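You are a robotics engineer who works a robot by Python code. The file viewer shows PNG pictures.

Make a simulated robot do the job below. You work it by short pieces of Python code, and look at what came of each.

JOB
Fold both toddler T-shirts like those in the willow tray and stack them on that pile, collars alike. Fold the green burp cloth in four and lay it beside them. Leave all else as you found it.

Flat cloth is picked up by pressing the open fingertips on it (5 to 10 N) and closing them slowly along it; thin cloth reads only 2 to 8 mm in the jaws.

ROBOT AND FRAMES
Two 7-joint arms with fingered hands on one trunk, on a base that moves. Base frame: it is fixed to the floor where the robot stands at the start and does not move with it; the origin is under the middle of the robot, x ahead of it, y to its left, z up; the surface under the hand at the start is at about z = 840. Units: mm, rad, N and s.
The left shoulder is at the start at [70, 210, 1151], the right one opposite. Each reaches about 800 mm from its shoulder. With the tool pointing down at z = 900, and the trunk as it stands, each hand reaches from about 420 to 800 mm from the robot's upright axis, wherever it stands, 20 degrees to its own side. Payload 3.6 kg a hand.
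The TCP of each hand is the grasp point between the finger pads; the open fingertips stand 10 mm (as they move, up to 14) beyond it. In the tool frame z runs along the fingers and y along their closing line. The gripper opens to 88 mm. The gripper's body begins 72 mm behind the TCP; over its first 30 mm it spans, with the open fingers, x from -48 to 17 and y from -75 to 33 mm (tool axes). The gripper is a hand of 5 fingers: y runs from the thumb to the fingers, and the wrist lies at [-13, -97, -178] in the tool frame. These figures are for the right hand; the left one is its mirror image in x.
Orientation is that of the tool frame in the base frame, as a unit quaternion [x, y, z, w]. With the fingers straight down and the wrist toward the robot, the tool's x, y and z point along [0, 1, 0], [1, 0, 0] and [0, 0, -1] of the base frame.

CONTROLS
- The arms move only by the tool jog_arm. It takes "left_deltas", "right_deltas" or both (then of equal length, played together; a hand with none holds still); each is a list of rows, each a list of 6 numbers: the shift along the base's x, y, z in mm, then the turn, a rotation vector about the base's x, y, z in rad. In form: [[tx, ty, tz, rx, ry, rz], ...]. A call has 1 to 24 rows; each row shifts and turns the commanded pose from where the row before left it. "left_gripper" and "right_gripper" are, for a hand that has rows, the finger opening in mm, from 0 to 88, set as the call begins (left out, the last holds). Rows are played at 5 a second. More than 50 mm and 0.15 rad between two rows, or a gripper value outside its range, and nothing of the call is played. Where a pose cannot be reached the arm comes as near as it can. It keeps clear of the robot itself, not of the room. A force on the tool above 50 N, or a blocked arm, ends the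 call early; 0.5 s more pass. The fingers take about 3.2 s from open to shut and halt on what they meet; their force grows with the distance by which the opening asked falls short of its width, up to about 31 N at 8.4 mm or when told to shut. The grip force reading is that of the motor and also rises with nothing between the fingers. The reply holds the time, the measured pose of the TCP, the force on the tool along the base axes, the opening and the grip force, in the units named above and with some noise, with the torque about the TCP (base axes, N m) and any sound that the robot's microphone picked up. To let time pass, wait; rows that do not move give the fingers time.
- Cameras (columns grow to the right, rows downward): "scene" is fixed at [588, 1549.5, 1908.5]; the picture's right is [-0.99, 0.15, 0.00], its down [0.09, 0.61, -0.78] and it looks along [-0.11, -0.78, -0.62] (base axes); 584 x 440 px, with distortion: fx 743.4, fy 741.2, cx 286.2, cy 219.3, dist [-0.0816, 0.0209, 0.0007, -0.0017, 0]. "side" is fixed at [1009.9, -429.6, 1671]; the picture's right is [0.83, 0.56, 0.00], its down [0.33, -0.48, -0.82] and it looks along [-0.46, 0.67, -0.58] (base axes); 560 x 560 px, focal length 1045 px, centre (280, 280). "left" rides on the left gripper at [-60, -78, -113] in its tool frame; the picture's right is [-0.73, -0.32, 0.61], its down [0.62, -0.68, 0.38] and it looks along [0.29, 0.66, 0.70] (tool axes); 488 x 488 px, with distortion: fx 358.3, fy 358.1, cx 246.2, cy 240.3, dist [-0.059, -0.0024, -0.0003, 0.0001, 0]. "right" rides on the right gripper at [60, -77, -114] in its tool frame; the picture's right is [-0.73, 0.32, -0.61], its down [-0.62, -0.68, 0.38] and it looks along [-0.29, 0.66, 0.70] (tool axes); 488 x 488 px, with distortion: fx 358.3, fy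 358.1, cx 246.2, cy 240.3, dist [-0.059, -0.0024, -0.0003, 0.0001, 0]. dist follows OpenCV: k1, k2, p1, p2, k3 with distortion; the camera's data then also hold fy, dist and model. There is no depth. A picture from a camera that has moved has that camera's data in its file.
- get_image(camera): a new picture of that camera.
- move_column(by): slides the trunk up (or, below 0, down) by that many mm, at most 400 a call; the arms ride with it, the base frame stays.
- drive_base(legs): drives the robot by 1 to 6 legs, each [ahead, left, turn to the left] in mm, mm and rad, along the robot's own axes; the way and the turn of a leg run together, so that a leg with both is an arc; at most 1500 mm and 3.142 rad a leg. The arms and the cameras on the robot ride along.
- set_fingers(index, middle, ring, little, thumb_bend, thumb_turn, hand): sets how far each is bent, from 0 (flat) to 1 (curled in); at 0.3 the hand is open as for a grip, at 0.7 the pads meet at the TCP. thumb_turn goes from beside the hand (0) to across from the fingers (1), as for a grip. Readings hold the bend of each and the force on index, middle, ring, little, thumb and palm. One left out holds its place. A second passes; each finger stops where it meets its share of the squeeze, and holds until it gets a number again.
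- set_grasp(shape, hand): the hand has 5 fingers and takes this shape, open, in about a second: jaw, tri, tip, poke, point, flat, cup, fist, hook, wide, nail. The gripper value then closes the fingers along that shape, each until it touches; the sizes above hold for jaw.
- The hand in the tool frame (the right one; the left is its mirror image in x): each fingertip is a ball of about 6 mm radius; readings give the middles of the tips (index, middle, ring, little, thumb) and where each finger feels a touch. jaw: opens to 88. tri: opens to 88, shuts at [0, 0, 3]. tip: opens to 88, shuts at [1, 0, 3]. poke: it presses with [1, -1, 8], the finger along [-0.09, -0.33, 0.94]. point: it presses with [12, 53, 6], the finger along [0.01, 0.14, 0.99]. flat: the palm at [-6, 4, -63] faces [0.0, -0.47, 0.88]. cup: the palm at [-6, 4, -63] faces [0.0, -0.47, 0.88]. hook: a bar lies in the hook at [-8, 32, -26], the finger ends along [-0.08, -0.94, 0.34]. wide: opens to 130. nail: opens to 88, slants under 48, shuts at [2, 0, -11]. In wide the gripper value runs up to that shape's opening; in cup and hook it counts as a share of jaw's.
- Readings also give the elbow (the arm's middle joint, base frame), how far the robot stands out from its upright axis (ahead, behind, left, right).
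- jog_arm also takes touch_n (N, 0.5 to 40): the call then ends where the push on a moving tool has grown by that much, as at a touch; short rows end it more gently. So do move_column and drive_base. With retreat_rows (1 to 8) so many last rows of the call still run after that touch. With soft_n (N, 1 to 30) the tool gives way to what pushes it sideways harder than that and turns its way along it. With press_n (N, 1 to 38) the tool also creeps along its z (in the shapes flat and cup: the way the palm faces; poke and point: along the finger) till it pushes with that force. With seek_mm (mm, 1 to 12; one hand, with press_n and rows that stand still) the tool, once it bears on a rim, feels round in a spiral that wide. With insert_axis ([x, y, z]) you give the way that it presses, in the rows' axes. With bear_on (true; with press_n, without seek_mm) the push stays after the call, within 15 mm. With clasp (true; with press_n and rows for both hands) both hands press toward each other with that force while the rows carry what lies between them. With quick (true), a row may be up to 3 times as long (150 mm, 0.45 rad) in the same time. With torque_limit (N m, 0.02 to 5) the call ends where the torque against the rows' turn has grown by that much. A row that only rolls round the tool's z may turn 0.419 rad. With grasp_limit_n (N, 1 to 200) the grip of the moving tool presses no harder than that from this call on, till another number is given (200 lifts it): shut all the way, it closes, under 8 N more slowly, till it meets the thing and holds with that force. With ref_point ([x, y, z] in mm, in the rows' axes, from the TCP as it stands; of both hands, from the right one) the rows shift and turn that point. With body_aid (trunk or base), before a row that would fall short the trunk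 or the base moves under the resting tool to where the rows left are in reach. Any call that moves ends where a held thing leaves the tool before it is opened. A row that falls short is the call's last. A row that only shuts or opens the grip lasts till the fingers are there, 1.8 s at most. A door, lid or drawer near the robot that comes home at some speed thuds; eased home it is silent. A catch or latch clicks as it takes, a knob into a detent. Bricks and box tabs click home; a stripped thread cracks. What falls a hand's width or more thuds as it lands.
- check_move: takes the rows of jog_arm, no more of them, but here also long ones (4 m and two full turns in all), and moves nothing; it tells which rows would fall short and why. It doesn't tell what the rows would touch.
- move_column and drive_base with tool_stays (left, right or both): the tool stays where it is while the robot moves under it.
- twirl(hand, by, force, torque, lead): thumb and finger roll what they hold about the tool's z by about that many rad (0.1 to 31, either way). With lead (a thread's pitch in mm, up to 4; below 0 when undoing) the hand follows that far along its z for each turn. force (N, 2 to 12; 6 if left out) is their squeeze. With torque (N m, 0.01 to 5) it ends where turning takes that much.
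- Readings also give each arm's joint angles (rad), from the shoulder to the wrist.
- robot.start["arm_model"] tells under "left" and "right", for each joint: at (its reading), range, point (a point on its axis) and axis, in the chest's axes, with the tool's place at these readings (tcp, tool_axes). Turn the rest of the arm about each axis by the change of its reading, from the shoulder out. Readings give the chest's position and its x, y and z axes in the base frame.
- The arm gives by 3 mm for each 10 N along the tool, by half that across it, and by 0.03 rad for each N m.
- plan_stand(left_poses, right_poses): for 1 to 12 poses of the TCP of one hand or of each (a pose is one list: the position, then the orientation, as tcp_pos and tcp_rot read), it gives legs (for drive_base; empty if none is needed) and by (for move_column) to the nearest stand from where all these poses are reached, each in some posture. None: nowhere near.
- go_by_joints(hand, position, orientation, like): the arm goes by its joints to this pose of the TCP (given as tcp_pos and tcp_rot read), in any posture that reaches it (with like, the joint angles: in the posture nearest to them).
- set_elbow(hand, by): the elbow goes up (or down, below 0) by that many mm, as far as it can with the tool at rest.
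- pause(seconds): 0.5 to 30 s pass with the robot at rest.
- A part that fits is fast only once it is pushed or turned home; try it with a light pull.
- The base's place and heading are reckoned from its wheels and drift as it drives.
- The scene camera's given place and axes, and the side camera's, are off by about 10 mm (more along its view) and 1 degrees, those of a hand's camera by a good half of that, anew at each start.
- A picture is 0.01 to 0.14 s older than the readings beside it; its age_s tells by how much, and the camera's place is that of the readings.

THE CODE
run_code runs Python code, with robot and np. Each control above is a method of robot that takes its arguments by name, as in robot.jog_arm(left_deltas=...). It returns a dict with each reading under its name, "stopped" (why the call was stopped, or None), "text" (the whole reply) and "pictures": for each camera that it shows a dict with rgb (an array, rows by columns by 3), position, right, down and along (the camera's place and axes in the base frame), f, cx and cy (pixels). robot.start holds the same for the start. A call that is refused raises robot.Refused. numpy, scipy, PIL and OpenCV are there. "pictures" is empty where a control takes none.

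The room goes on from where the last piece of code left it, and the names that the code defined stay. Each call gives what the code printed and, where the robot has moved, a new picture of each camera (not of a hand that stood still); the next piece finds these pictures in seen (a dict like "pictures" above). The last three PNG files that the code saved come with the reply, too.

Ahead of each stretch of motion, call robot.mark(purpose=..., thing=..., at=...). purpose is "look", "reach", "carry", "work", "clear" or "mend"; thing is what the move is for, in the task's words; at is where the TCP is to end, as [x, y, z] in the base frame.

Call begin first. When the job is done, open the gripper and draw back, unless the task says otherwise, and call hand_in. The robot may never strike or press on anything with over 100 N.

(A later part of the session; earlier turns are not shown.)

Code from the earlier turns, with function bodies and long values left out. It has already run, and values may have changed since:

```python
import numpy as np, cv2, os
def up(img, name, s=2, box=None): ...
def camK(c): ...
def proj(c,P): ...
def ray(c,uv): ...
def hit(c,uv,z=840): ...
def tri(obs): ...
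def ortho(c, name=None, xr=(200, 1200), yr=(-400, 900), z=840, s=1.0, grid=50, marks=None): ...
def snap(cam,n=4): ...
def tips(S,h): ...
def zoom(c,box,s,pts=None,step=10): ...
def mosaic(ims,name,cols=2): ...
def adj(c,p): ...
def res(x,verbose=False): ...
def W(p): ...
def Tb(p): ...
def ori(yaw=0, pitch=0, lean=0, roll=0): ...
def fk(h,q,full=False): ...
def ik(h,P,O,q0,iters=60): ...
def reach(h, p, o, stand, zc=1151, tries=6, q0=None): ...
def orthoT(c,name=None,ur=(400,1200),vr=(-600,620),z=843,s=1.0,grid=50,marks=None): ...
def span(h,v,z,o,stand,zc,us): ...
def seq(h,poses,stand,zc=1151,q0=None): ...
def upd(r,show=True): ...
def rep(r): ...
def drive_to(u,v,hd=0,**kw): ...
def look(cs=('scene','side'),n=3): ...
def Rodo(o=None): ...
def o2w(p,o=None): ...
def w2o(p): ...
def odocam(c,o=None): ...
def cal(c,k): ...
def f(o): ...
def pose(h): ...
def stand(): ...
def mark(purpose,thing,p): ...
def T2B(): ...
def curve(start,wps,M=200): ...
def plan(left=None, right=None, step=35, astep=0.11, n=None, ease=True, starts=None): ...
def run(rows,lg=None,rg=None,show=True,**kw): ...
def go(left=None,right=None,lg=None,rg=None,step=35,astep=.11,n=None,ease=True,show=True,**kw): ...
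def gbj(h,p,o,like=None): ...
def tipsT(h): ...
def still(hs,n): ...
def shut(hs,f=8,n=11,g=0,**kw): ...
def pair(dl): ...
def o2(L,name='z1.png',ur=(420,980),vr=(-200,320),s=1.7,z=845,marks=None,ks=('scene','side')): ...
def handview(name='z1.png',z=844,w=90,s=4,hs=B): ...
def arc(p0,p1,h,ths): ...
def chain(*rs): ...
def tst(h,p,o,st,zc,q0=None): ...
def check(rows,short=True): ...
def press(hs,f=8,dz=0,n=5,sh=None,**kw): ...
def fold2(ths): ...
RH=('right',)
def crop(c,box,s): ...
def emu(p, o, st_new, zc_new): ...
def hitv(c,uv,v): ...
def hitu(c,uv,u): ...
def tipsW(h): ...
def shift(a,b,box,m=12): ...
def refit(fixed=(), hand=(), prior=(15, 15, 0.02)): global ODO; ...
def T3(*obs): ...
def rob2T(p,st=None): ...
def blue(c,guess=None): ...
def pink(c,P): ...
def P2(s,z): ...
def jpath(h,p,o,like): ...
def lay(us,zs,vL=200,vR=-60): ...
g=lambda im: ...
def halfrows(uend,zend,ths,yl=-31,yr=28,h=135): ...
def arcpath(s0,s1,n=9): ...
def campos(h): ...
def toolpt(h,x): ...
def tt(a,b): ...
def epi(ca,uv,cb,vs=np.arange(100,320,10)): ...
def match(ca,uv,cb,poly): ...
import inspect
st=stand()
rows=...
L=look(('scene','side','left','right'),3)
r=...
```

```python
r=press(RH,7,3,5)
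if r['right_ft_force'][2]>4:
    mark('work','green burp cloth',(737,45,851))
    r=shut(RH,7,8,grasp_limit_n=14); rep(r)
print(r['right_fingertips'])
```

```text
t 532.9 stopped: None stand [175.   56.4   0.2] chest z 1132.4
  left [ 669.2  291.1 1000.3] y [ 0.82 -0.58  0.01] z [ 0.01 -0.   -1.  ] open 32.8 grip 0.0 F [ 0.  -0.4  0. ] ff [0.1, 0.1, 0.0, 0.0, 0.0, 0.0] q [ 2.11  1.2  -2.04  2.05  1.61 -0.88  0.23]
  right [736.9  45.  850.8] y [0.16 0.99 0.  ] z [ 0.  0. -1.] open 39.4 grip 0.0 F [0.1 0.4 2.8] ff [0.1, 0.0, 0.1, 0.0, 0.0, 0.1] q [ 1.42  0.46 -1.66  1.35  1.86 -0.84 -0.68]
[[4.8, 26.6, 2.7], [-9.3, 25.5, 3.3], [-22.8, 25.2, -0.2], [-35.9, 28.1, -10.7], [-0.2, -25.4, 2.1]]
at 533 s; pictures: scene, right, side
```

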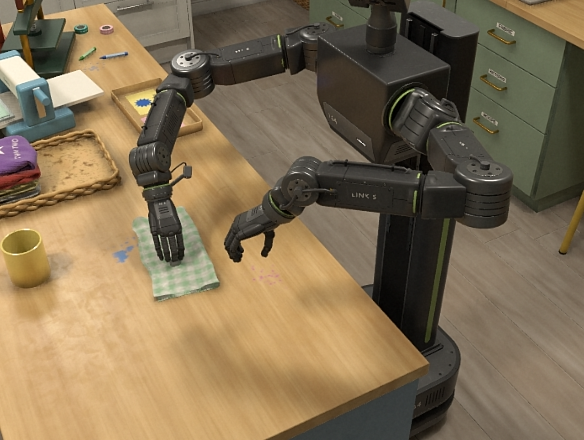

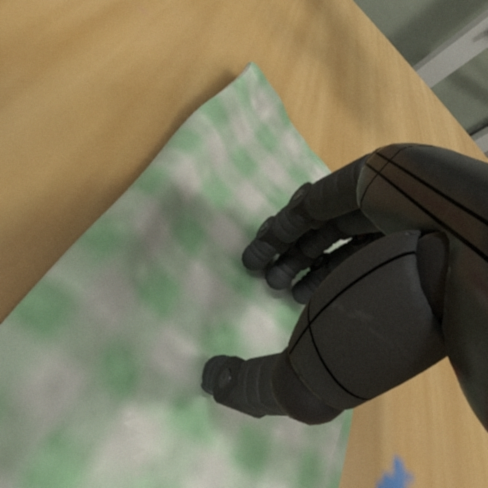

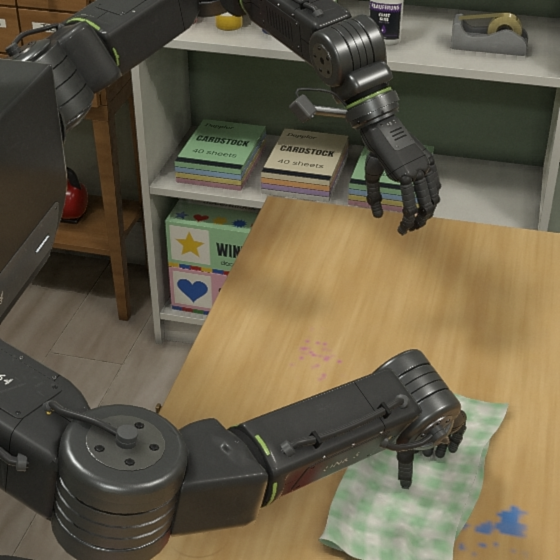

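```python
mark('work','green burp cloth',(737,45,850))
r=press(RH,7,1,4)
if r['right_ft_force'][2]>4:
    r=shut(RH,7,8,grasp_limit_n=14)
print(r['right_fingertips'])
```

```text
t 533.9 stopped: None stand [175.   56.4   0.2] chest z 1132.4
  left [ 669.   291.1 1000.4] y [ 0.82 -0.58  0.01] z [ 0.01 -0.   -1.  ] open 32.8 grip 0.0 F [-0.  -0.6 -0.1] ff [0.0, 0.0, 0.1, 0.0, 0.0, 0.0] q [ 2.11  1.2  -2.04  2.05  1.61 -0.88  0.23]
  right [736.7  45.3 850.5] y [0.16 0.99 0.  ] z [ 0.  0. -1.] open 39.4 grip 0.1 F [0.7 0.1 7.5] ff [0.0, 0.0, 0.0, 0.0, 0.0, 0.0] q [ 1.41  0.46 -1.66  1.35  1.86 -0.84 -0.68]
t 537.7 stopped: None stand [175.   56.4   0.2] chest z 1132.3
  left [ 668.9  291.1 1000.4] y [ 0.82 -0.58  0.01] z [ 0.01 -0.   -1.  ] open 32.8 grip 0.1 F [-0.4 -0.8 -0.2] ff [0.0, 0.0, 0.0, 0.0, 0.0, 0.0] q [ 2.11  1.2  -2.04  2.05  1.61 -0.88  0.23]
  right [736.5  45.  851.2] y [0.16 0.99 0.  ] z [ 0.  0. -1.] open 0.0 grip 13.8 F [-1.1  0.7  6.6] ff [0.0, 0.0, 0.1, 0.1, 0.0, 0.0] q [ 1.41  0.46 -1.65  1.35  1.86 -0.84 -0.69]
[[1.1, 5.7, 3.5], [-9.2, 1.3, 3.7], [-23.2, -0.6, 1.4], [-34.9, -0.3, -10.8], [2.9, -5.6, 2.3]]
at 538 s; pictures: scene, right, side
```

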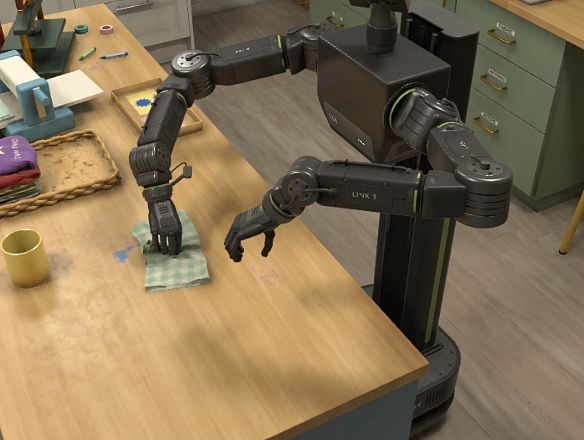

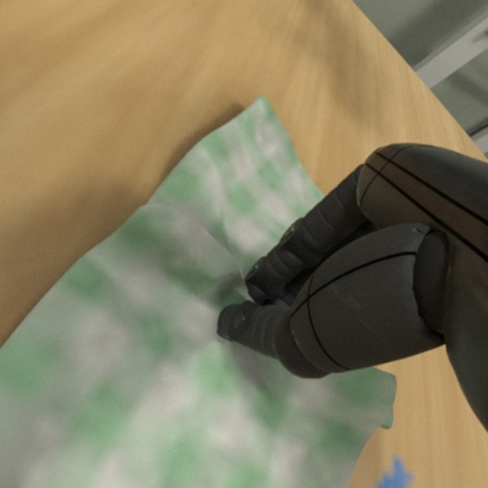

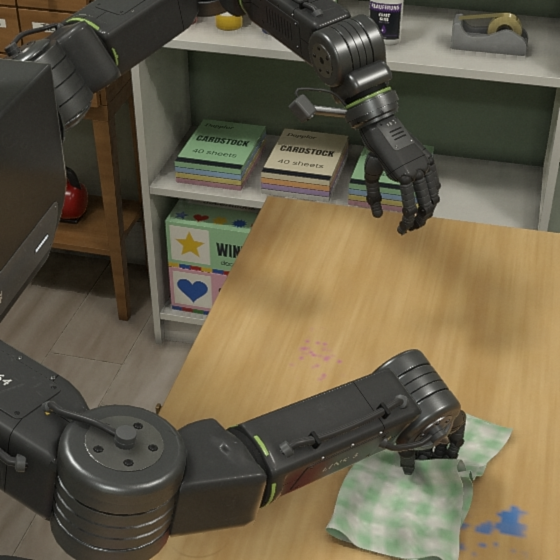

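```python
L=look(('scene','side','left','right'),3)
mosaic([zoom(L['scene'],(110,195,230,310),6,step=20),zoom(L['side'],(320,390,530,560),4,step=20),zoom(L['left'],(260,0,488,240),3.2,step=40),zoom(L['right'],(100,140,420,460),2.4,step=40)],'z9.png',2)
```

```text
at 538 s; pictures: z9.png
```

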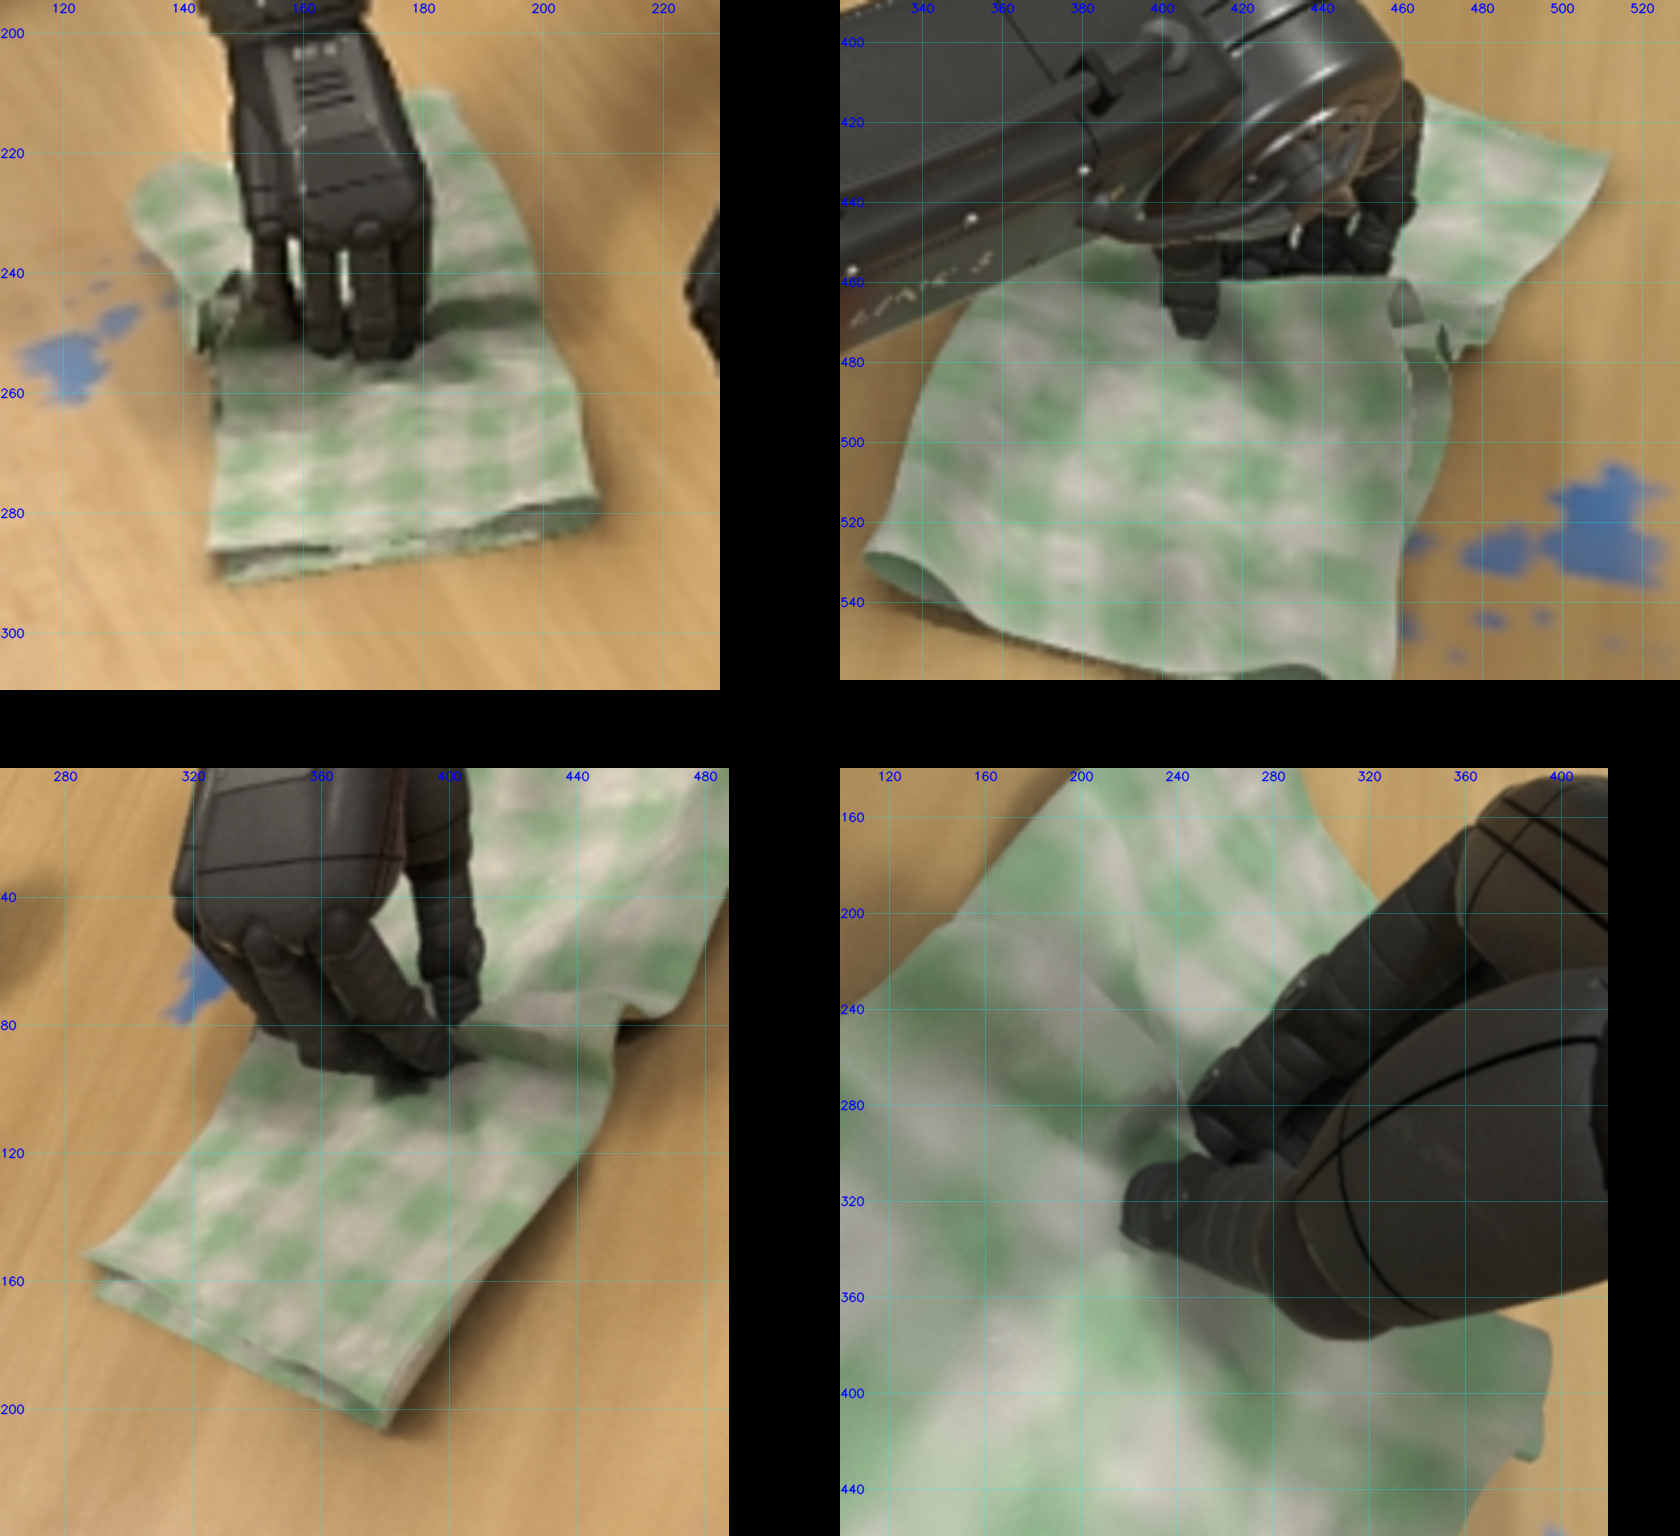

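```python
mark('work','green burp cloth',(737,45,1005))
go(right=[((737,45,915),ori(81,0))],step=12)
L=look(('scene','side','left','right'),3)
mosaic([zoom(L['scene'],(110,175,230,290),6,step=20),zoom(L['side'],(320,390,530,560),4,step=20),zoom(L['left'],(260,0,488,240),3.2,step=40),zoom(L['right'],(0,100,420,488),2,step=40)],'z9.png',2)
```

```text
t 540.7 stopped: None stand [175.   56.4   0.2] chest z 1132.3
  left [ 669.3  291.1 1000.3] y [ 0.82 -0.58  0.  ] z [ 0. -0. -1.] open 32.8 grip 0.1 F [-0.1 -1.1 -0.4] ff [0.1, 0.1, 0.0, 0.1, 0.1, 0.0] q [ 2.11  1.2  -2.04  2.05  1.61 -0.88  0.23]
  right [737.2  43.7 912.4] y [0.16 0.99 0.  ] z [ 0.  0. -1.] open 0.0 grip 14.6 F [-0.1  0.6  0.5] ff [0.0, 0.1, 0.0, 0.0, 0.1, 0.0] q [ 1.5   0.49 -1.6   1.41  1.88 -0.94 -0.61]
at 541 s; pictures: scene, right, side, z9.png
```

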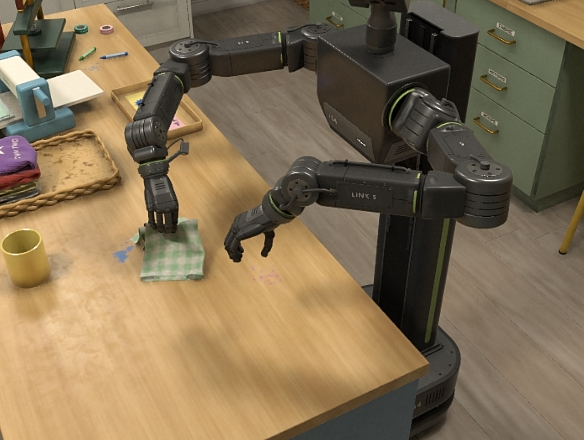

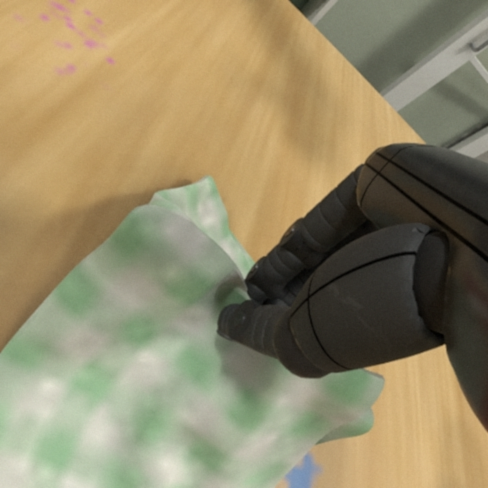

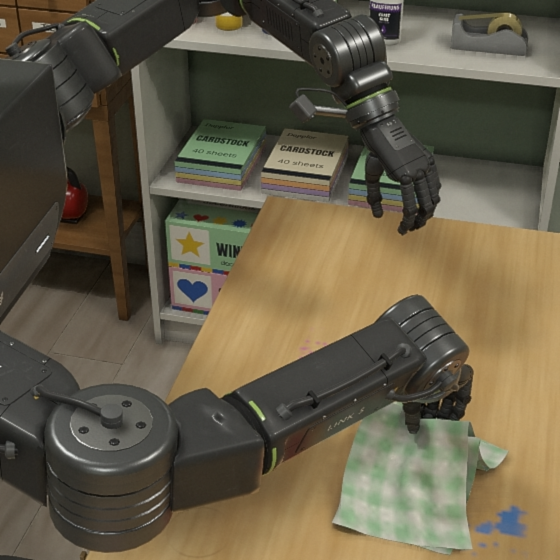

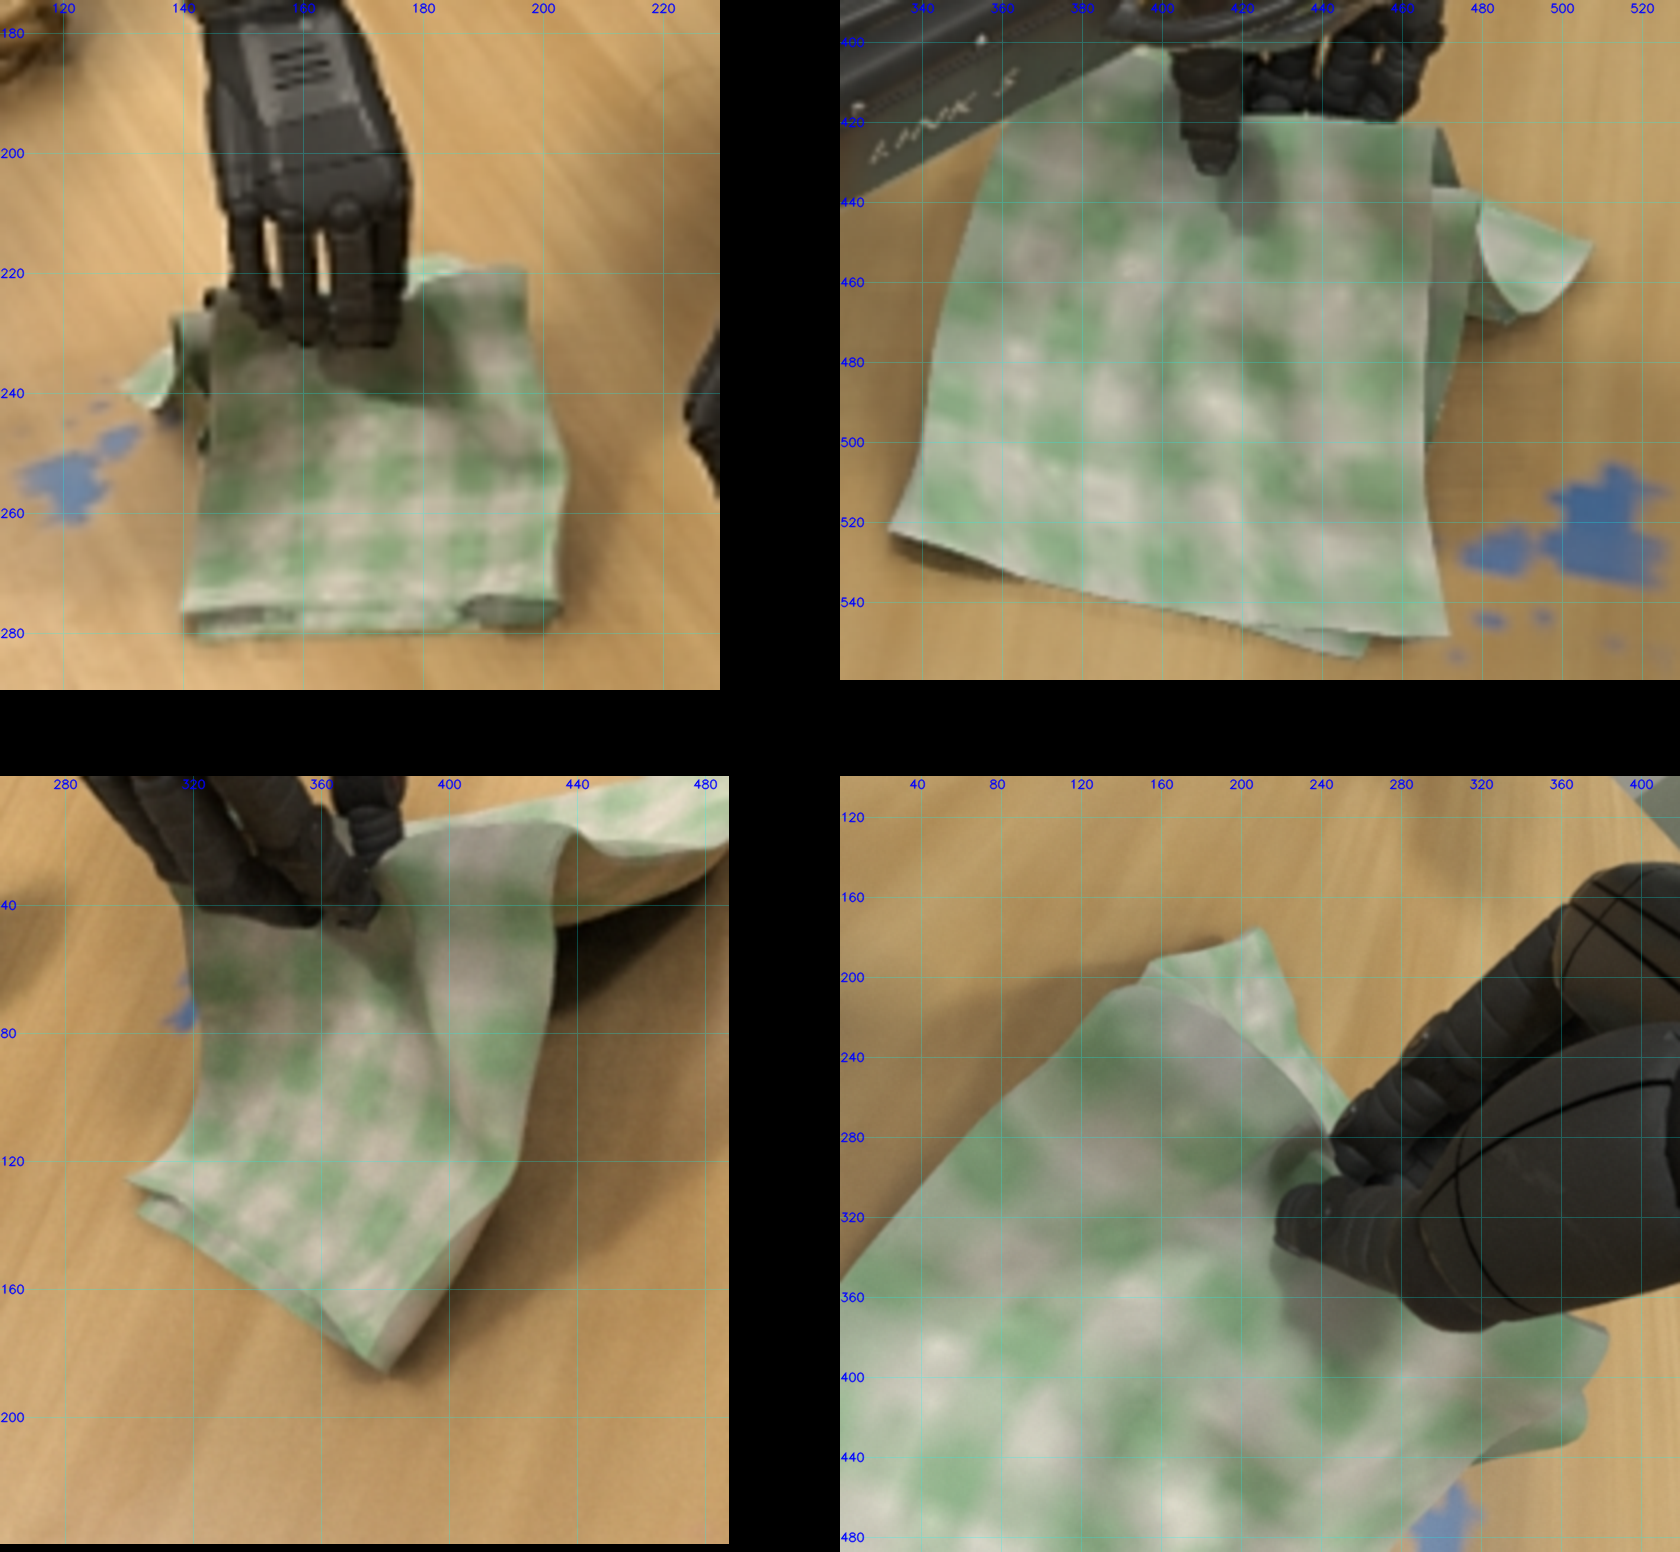

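```python
print('top ridge far',T3((L['side'],(469,421)),(L['scene'],(144,223))))
print('low ridge far',T3((L['side'],(479,440)),(L['scene'],(139,228))))
print('near ridge',T3((L['left'],(436,16)),(L['scene'],(196,219)),(L['right'],(147,204))))
mosaic([zoom(L['scene'],(120,205,170,265),14,step=10),zoom(L['side'],(440,400,520,510),8,step=20)],'z8.png',2)
```

```text
top ridge far ([789.0, 31.0, 936.0], [1.0, 1.0])
low ridge far ([801.0, 22.0, 920.0], [0.1, 0.1])
near ridge ([682.0, 56.0, 922.0], [1.4, 1.8, 1.0])
at 541 s; pictures: z8.png
```

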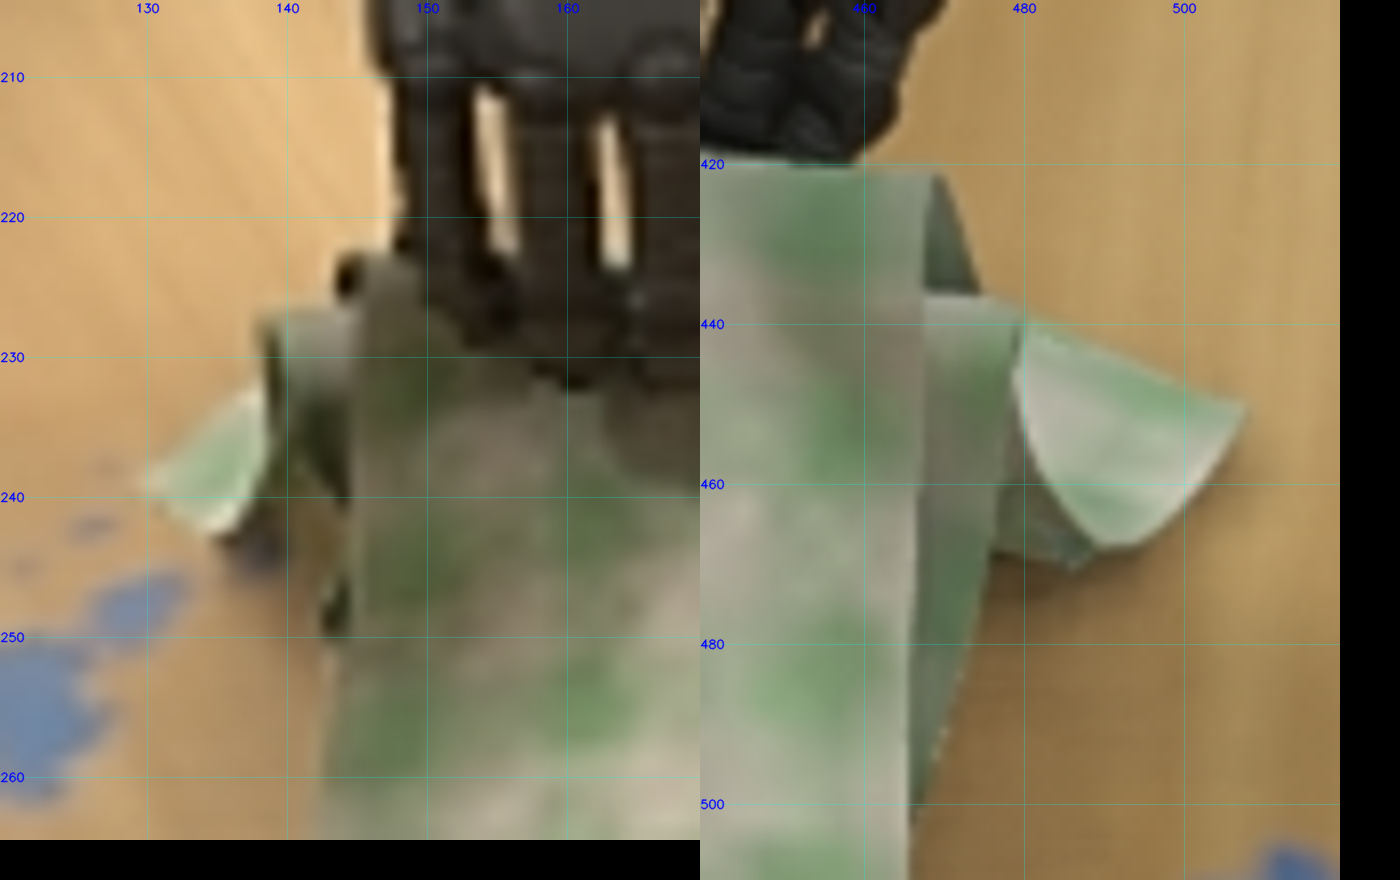

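View /workdir/runs/start0/z8.png

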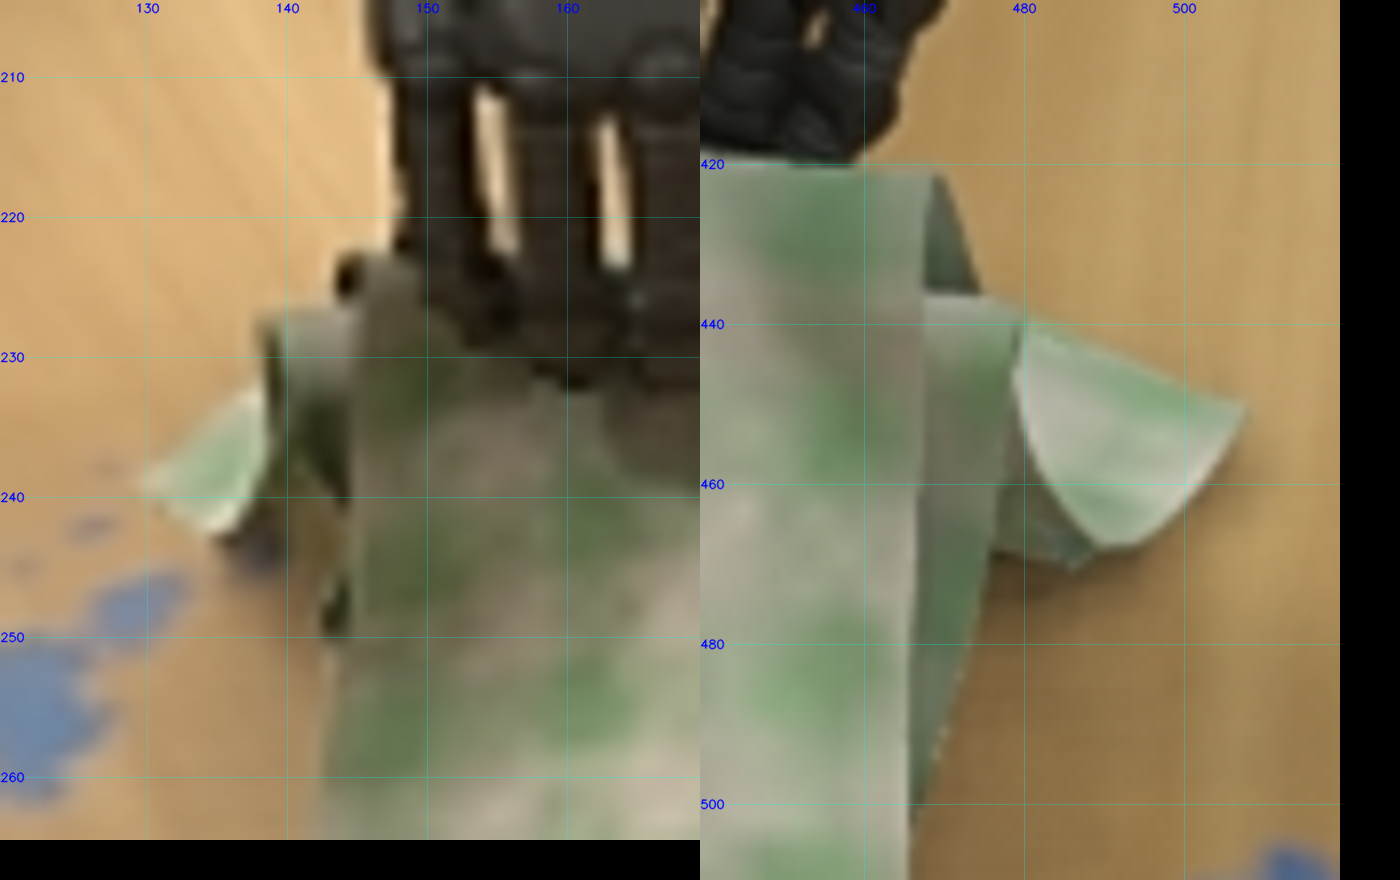

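```python
go(right=[((737,44,1005),ori(79,0))],step=15)
L=look(('scene','side','left','right'),3)
mosaic([zoom(L['scene'],(100,140,220,270),6,step=20),zoom(L['side'],(320,310,530,520),4,step=20),zoom(L['left'],(200,0,488,240),3,step=40),zoom(L['right'],(0,100,420,488),2,step=40)],'z9.png',2)
```

```text
t 543.1 stopped: None stand [175.   56.4   0.2] chest z 1133.3
  left [ 669.3  291.1 1000.3] y [ 0.82 -0.58  0.  ] z [ 0. -0. -1.] open 32.8 grip 0.0 F [-0.1 -0.6  0.2] ff [0.1, 0.0, 0.1, 0.1, 0.0, 0.0] q [ 2.11  1.2  -2.04  2.05  1.61 -0.87  0.23]
  right [ 737.5   43.  1005. ] y [ 0.19  0.98 -0.  ] z [-0. -0. -1.] open 0.0 grip 14.0 F [0.3 0.5 1.3] ff [0.0, 0.0, 0.0, 0.0, 0.1, 0.0] q [ 1.66  0.49 -1.54  1.42  1.93 -1.08 -0.51]
at 543 s; pictures: scene, right, side, z9.png
```

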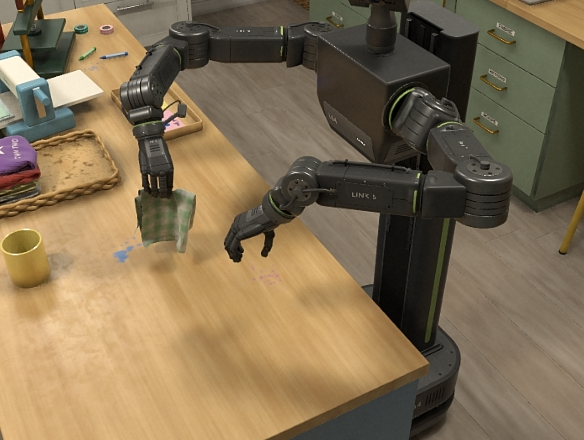

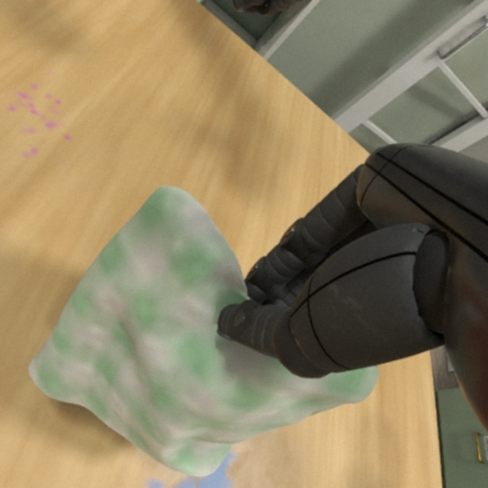

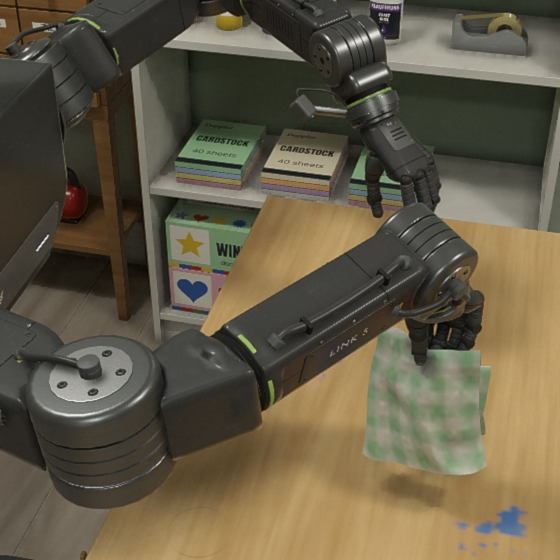

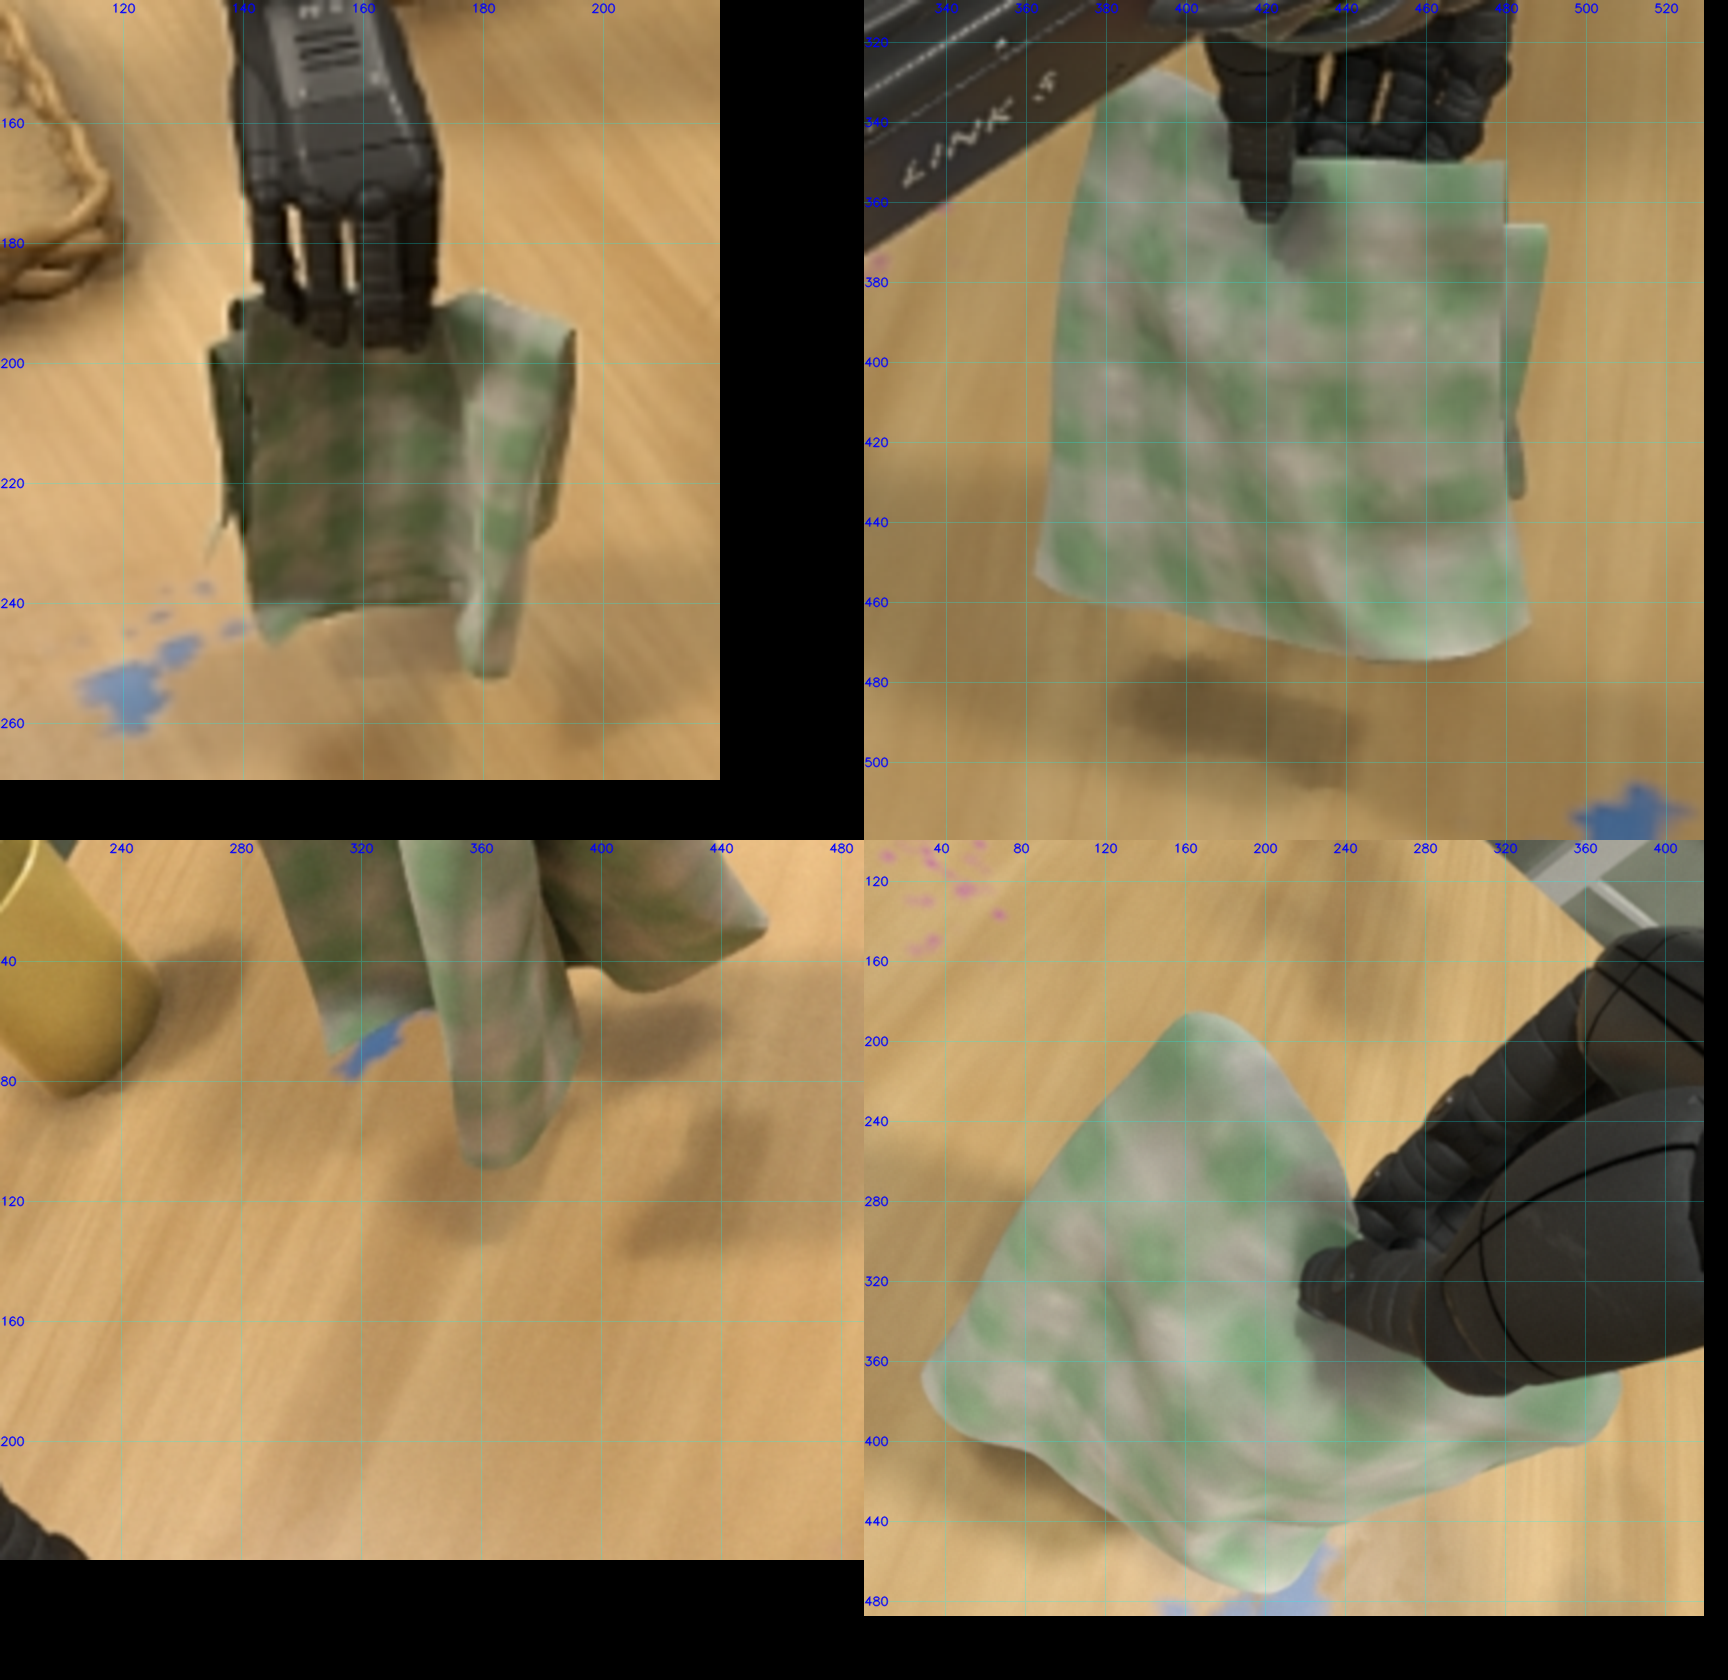

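```python
print('finger near bottom',T3((L['scene'],(181,252)),(L['left'],(362,109))))
print('finger far bottom',T3((L['scene'],(145,247)),(L['left'],(310,71))))
print('finger mid bottom',T3((L['scene'],(165,240)),(L['left'],(343,56))))
print('thumb near bottom',T3((L['side'],(363,453)),(L['left'],(455,28)),(L['right'],(30,368))))
print('thumb far bottom',match(L['side'],(486,465),L['right'],[(170,470),(200,477),(225,465),(235,440)]))
print('thumb mid',match(L['side'],(455,474),L['right'],[(80,405),(130,440),(170,470),(200,477),(225,465)]))
print('thumb mid2',match(L['left'],(415,50),L['side'],[(363,453),(380,461),(400,463),(430,471),(455,474)]))
print('ridge near',T3((L['scene'],(195,194)),(L['right'],(165,186))), T3((L['side'],(390,327)),(L['right'],(165,186))))
print('ridge far',T3((L['scene'],(138,190)),(L['side'],(480,350))),T3((L['scene'],(134,198)),(L['side'],(490,366))))
mosaic([L['left']['rgb'],L['right']['rgb']],'z7.png',2)
```

```text
finger near bottom ([740.0, 99.0, 884.0], [1.2, 1.2])
finger far bottom ([804.0, 60.0, 897.0], [0.3, 0.3])
finger mid bottom ([761.0, 64.0, 905.0], [3.5, 3.5])
thumb near bottom ([685.0, 20.0, 878.0], [0.6, 0.7, 0.2])
thumb far bottom (0.0, array([811.,   4., 905.]), array([229., 456.]))
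thumb mid (0.2, array([781., -11., 900.]), array([178., 472.]))
thumb mid2 (0.3, array([722.,  25., 867.]), array([398., 463.]))
ridge near ([688.0, 78.0, 1005.0], [0.5, 0.5]) ([693.0, 97.0, 987.0], [2.8, 2.8])
ridge far ([791.0, 34.0, 1025.0], [1.8, 1.8]) ([802.0, 33.0, 1008.0], [1.3, 1.3])
at 543 s; pictures: z7.png
```

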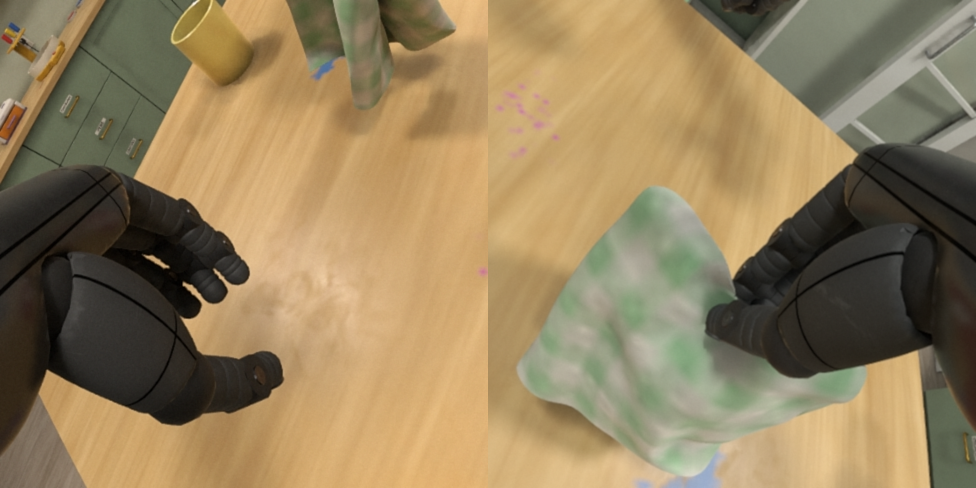

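```python
rows=plan(right=[((762,-90,1040),ori(54,8)),((812,-270,1045),ori(18,28)),((848,-384,1020),ori(0,45))],step=28,astep=.09)
check(rows)
r2=plan(right=[((862,-384,965),ori(0,50)),((835,-384,935),ori(0,42)),((805,-384,895),ori(0,25)),((788,-384,862),ori(0,10))],step=20,starts={'right':(np.array((848,-384,1020.)),ori(0,45))})
check(chain(rows,r2))
mosaic([orthoT(L['scene'],None,(680,1050),(-580,-200),z,2.2,20) for z in (846,883)],'z6.png',2)
```

```text
rows 21 every row is in reach
rows 34 every row is in reach
at 543 s; pictures: scene, side, z6.png
```

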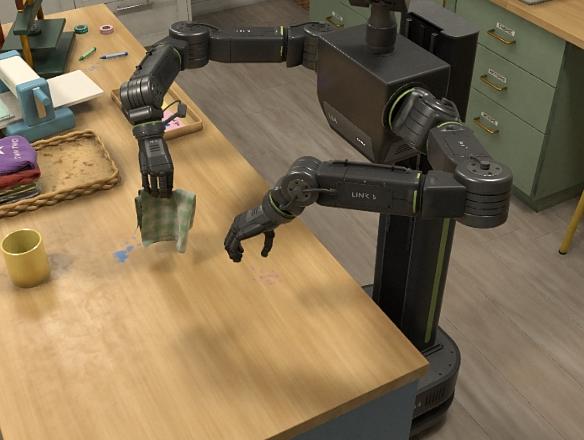

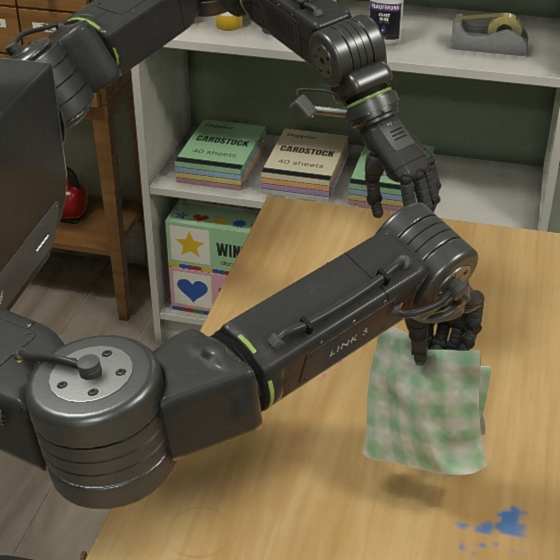

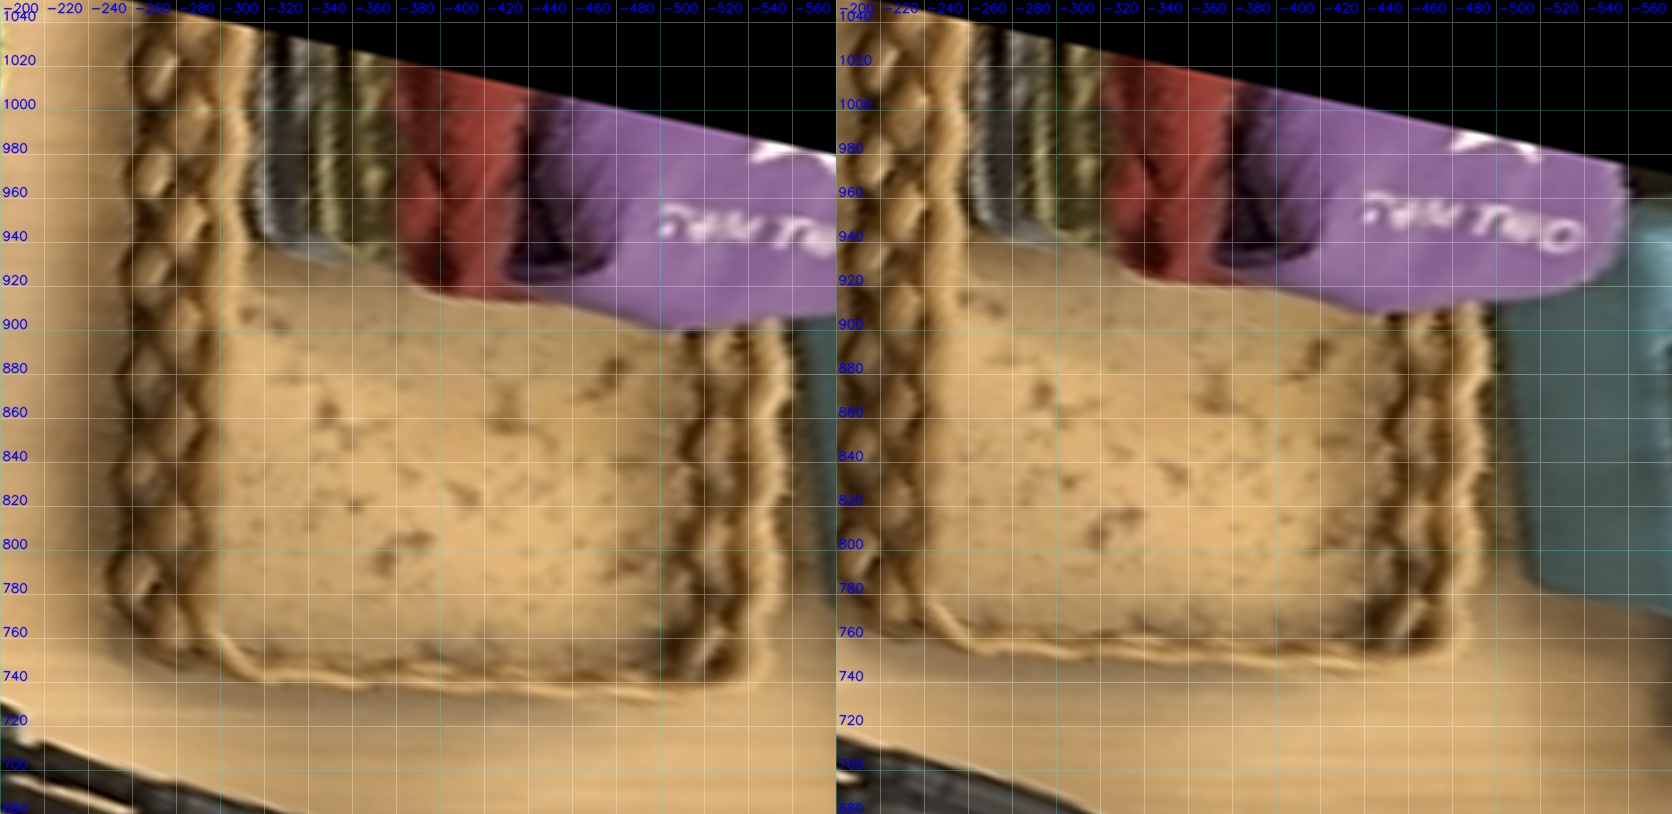

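```python
mark('carry','green burp cloth',(790,-384,862))
run(rows)
L=look(('scene','left','right'),3)
mosaic([zoom(L['scene'],(0,40,170,220),5,step=20),zoom(L['right'],(0,0,488,488),1.8,step=40)],'z9.png',2)
```

```text
t 548.3 stopped: None stand [175.   56.4   0.2] chest z 1131.5
  left [ 669.5  289.4 1000.5] y [ 0.82 -0.58  0.  ] z [ 0. -0. -1.] open 32.8 grip 0.0 F [-0.  -0.3  0.2] ff [0.0, 0.1, 0.0, 0.1, 0.0, 0.1] q [ 2.11  1.2  -2.04  2.05  1.61 -0.88  0.23]
  right [ 847.9 -384.5 1020. ] y [ 0.71 -0.    0.71] z [ 0.71 -0.01 -0.71] open 0.0 grip 14.6 F [-1.   1.4  0.6] ff [0.0, 0.0, 0.0, 0.0, 0.0, 0.0] q [ 1.14  1.27 -1.19  1.53  0.26 -0.27  1.21]
at 550 s; pictures: scene, right, side, z9.png
```

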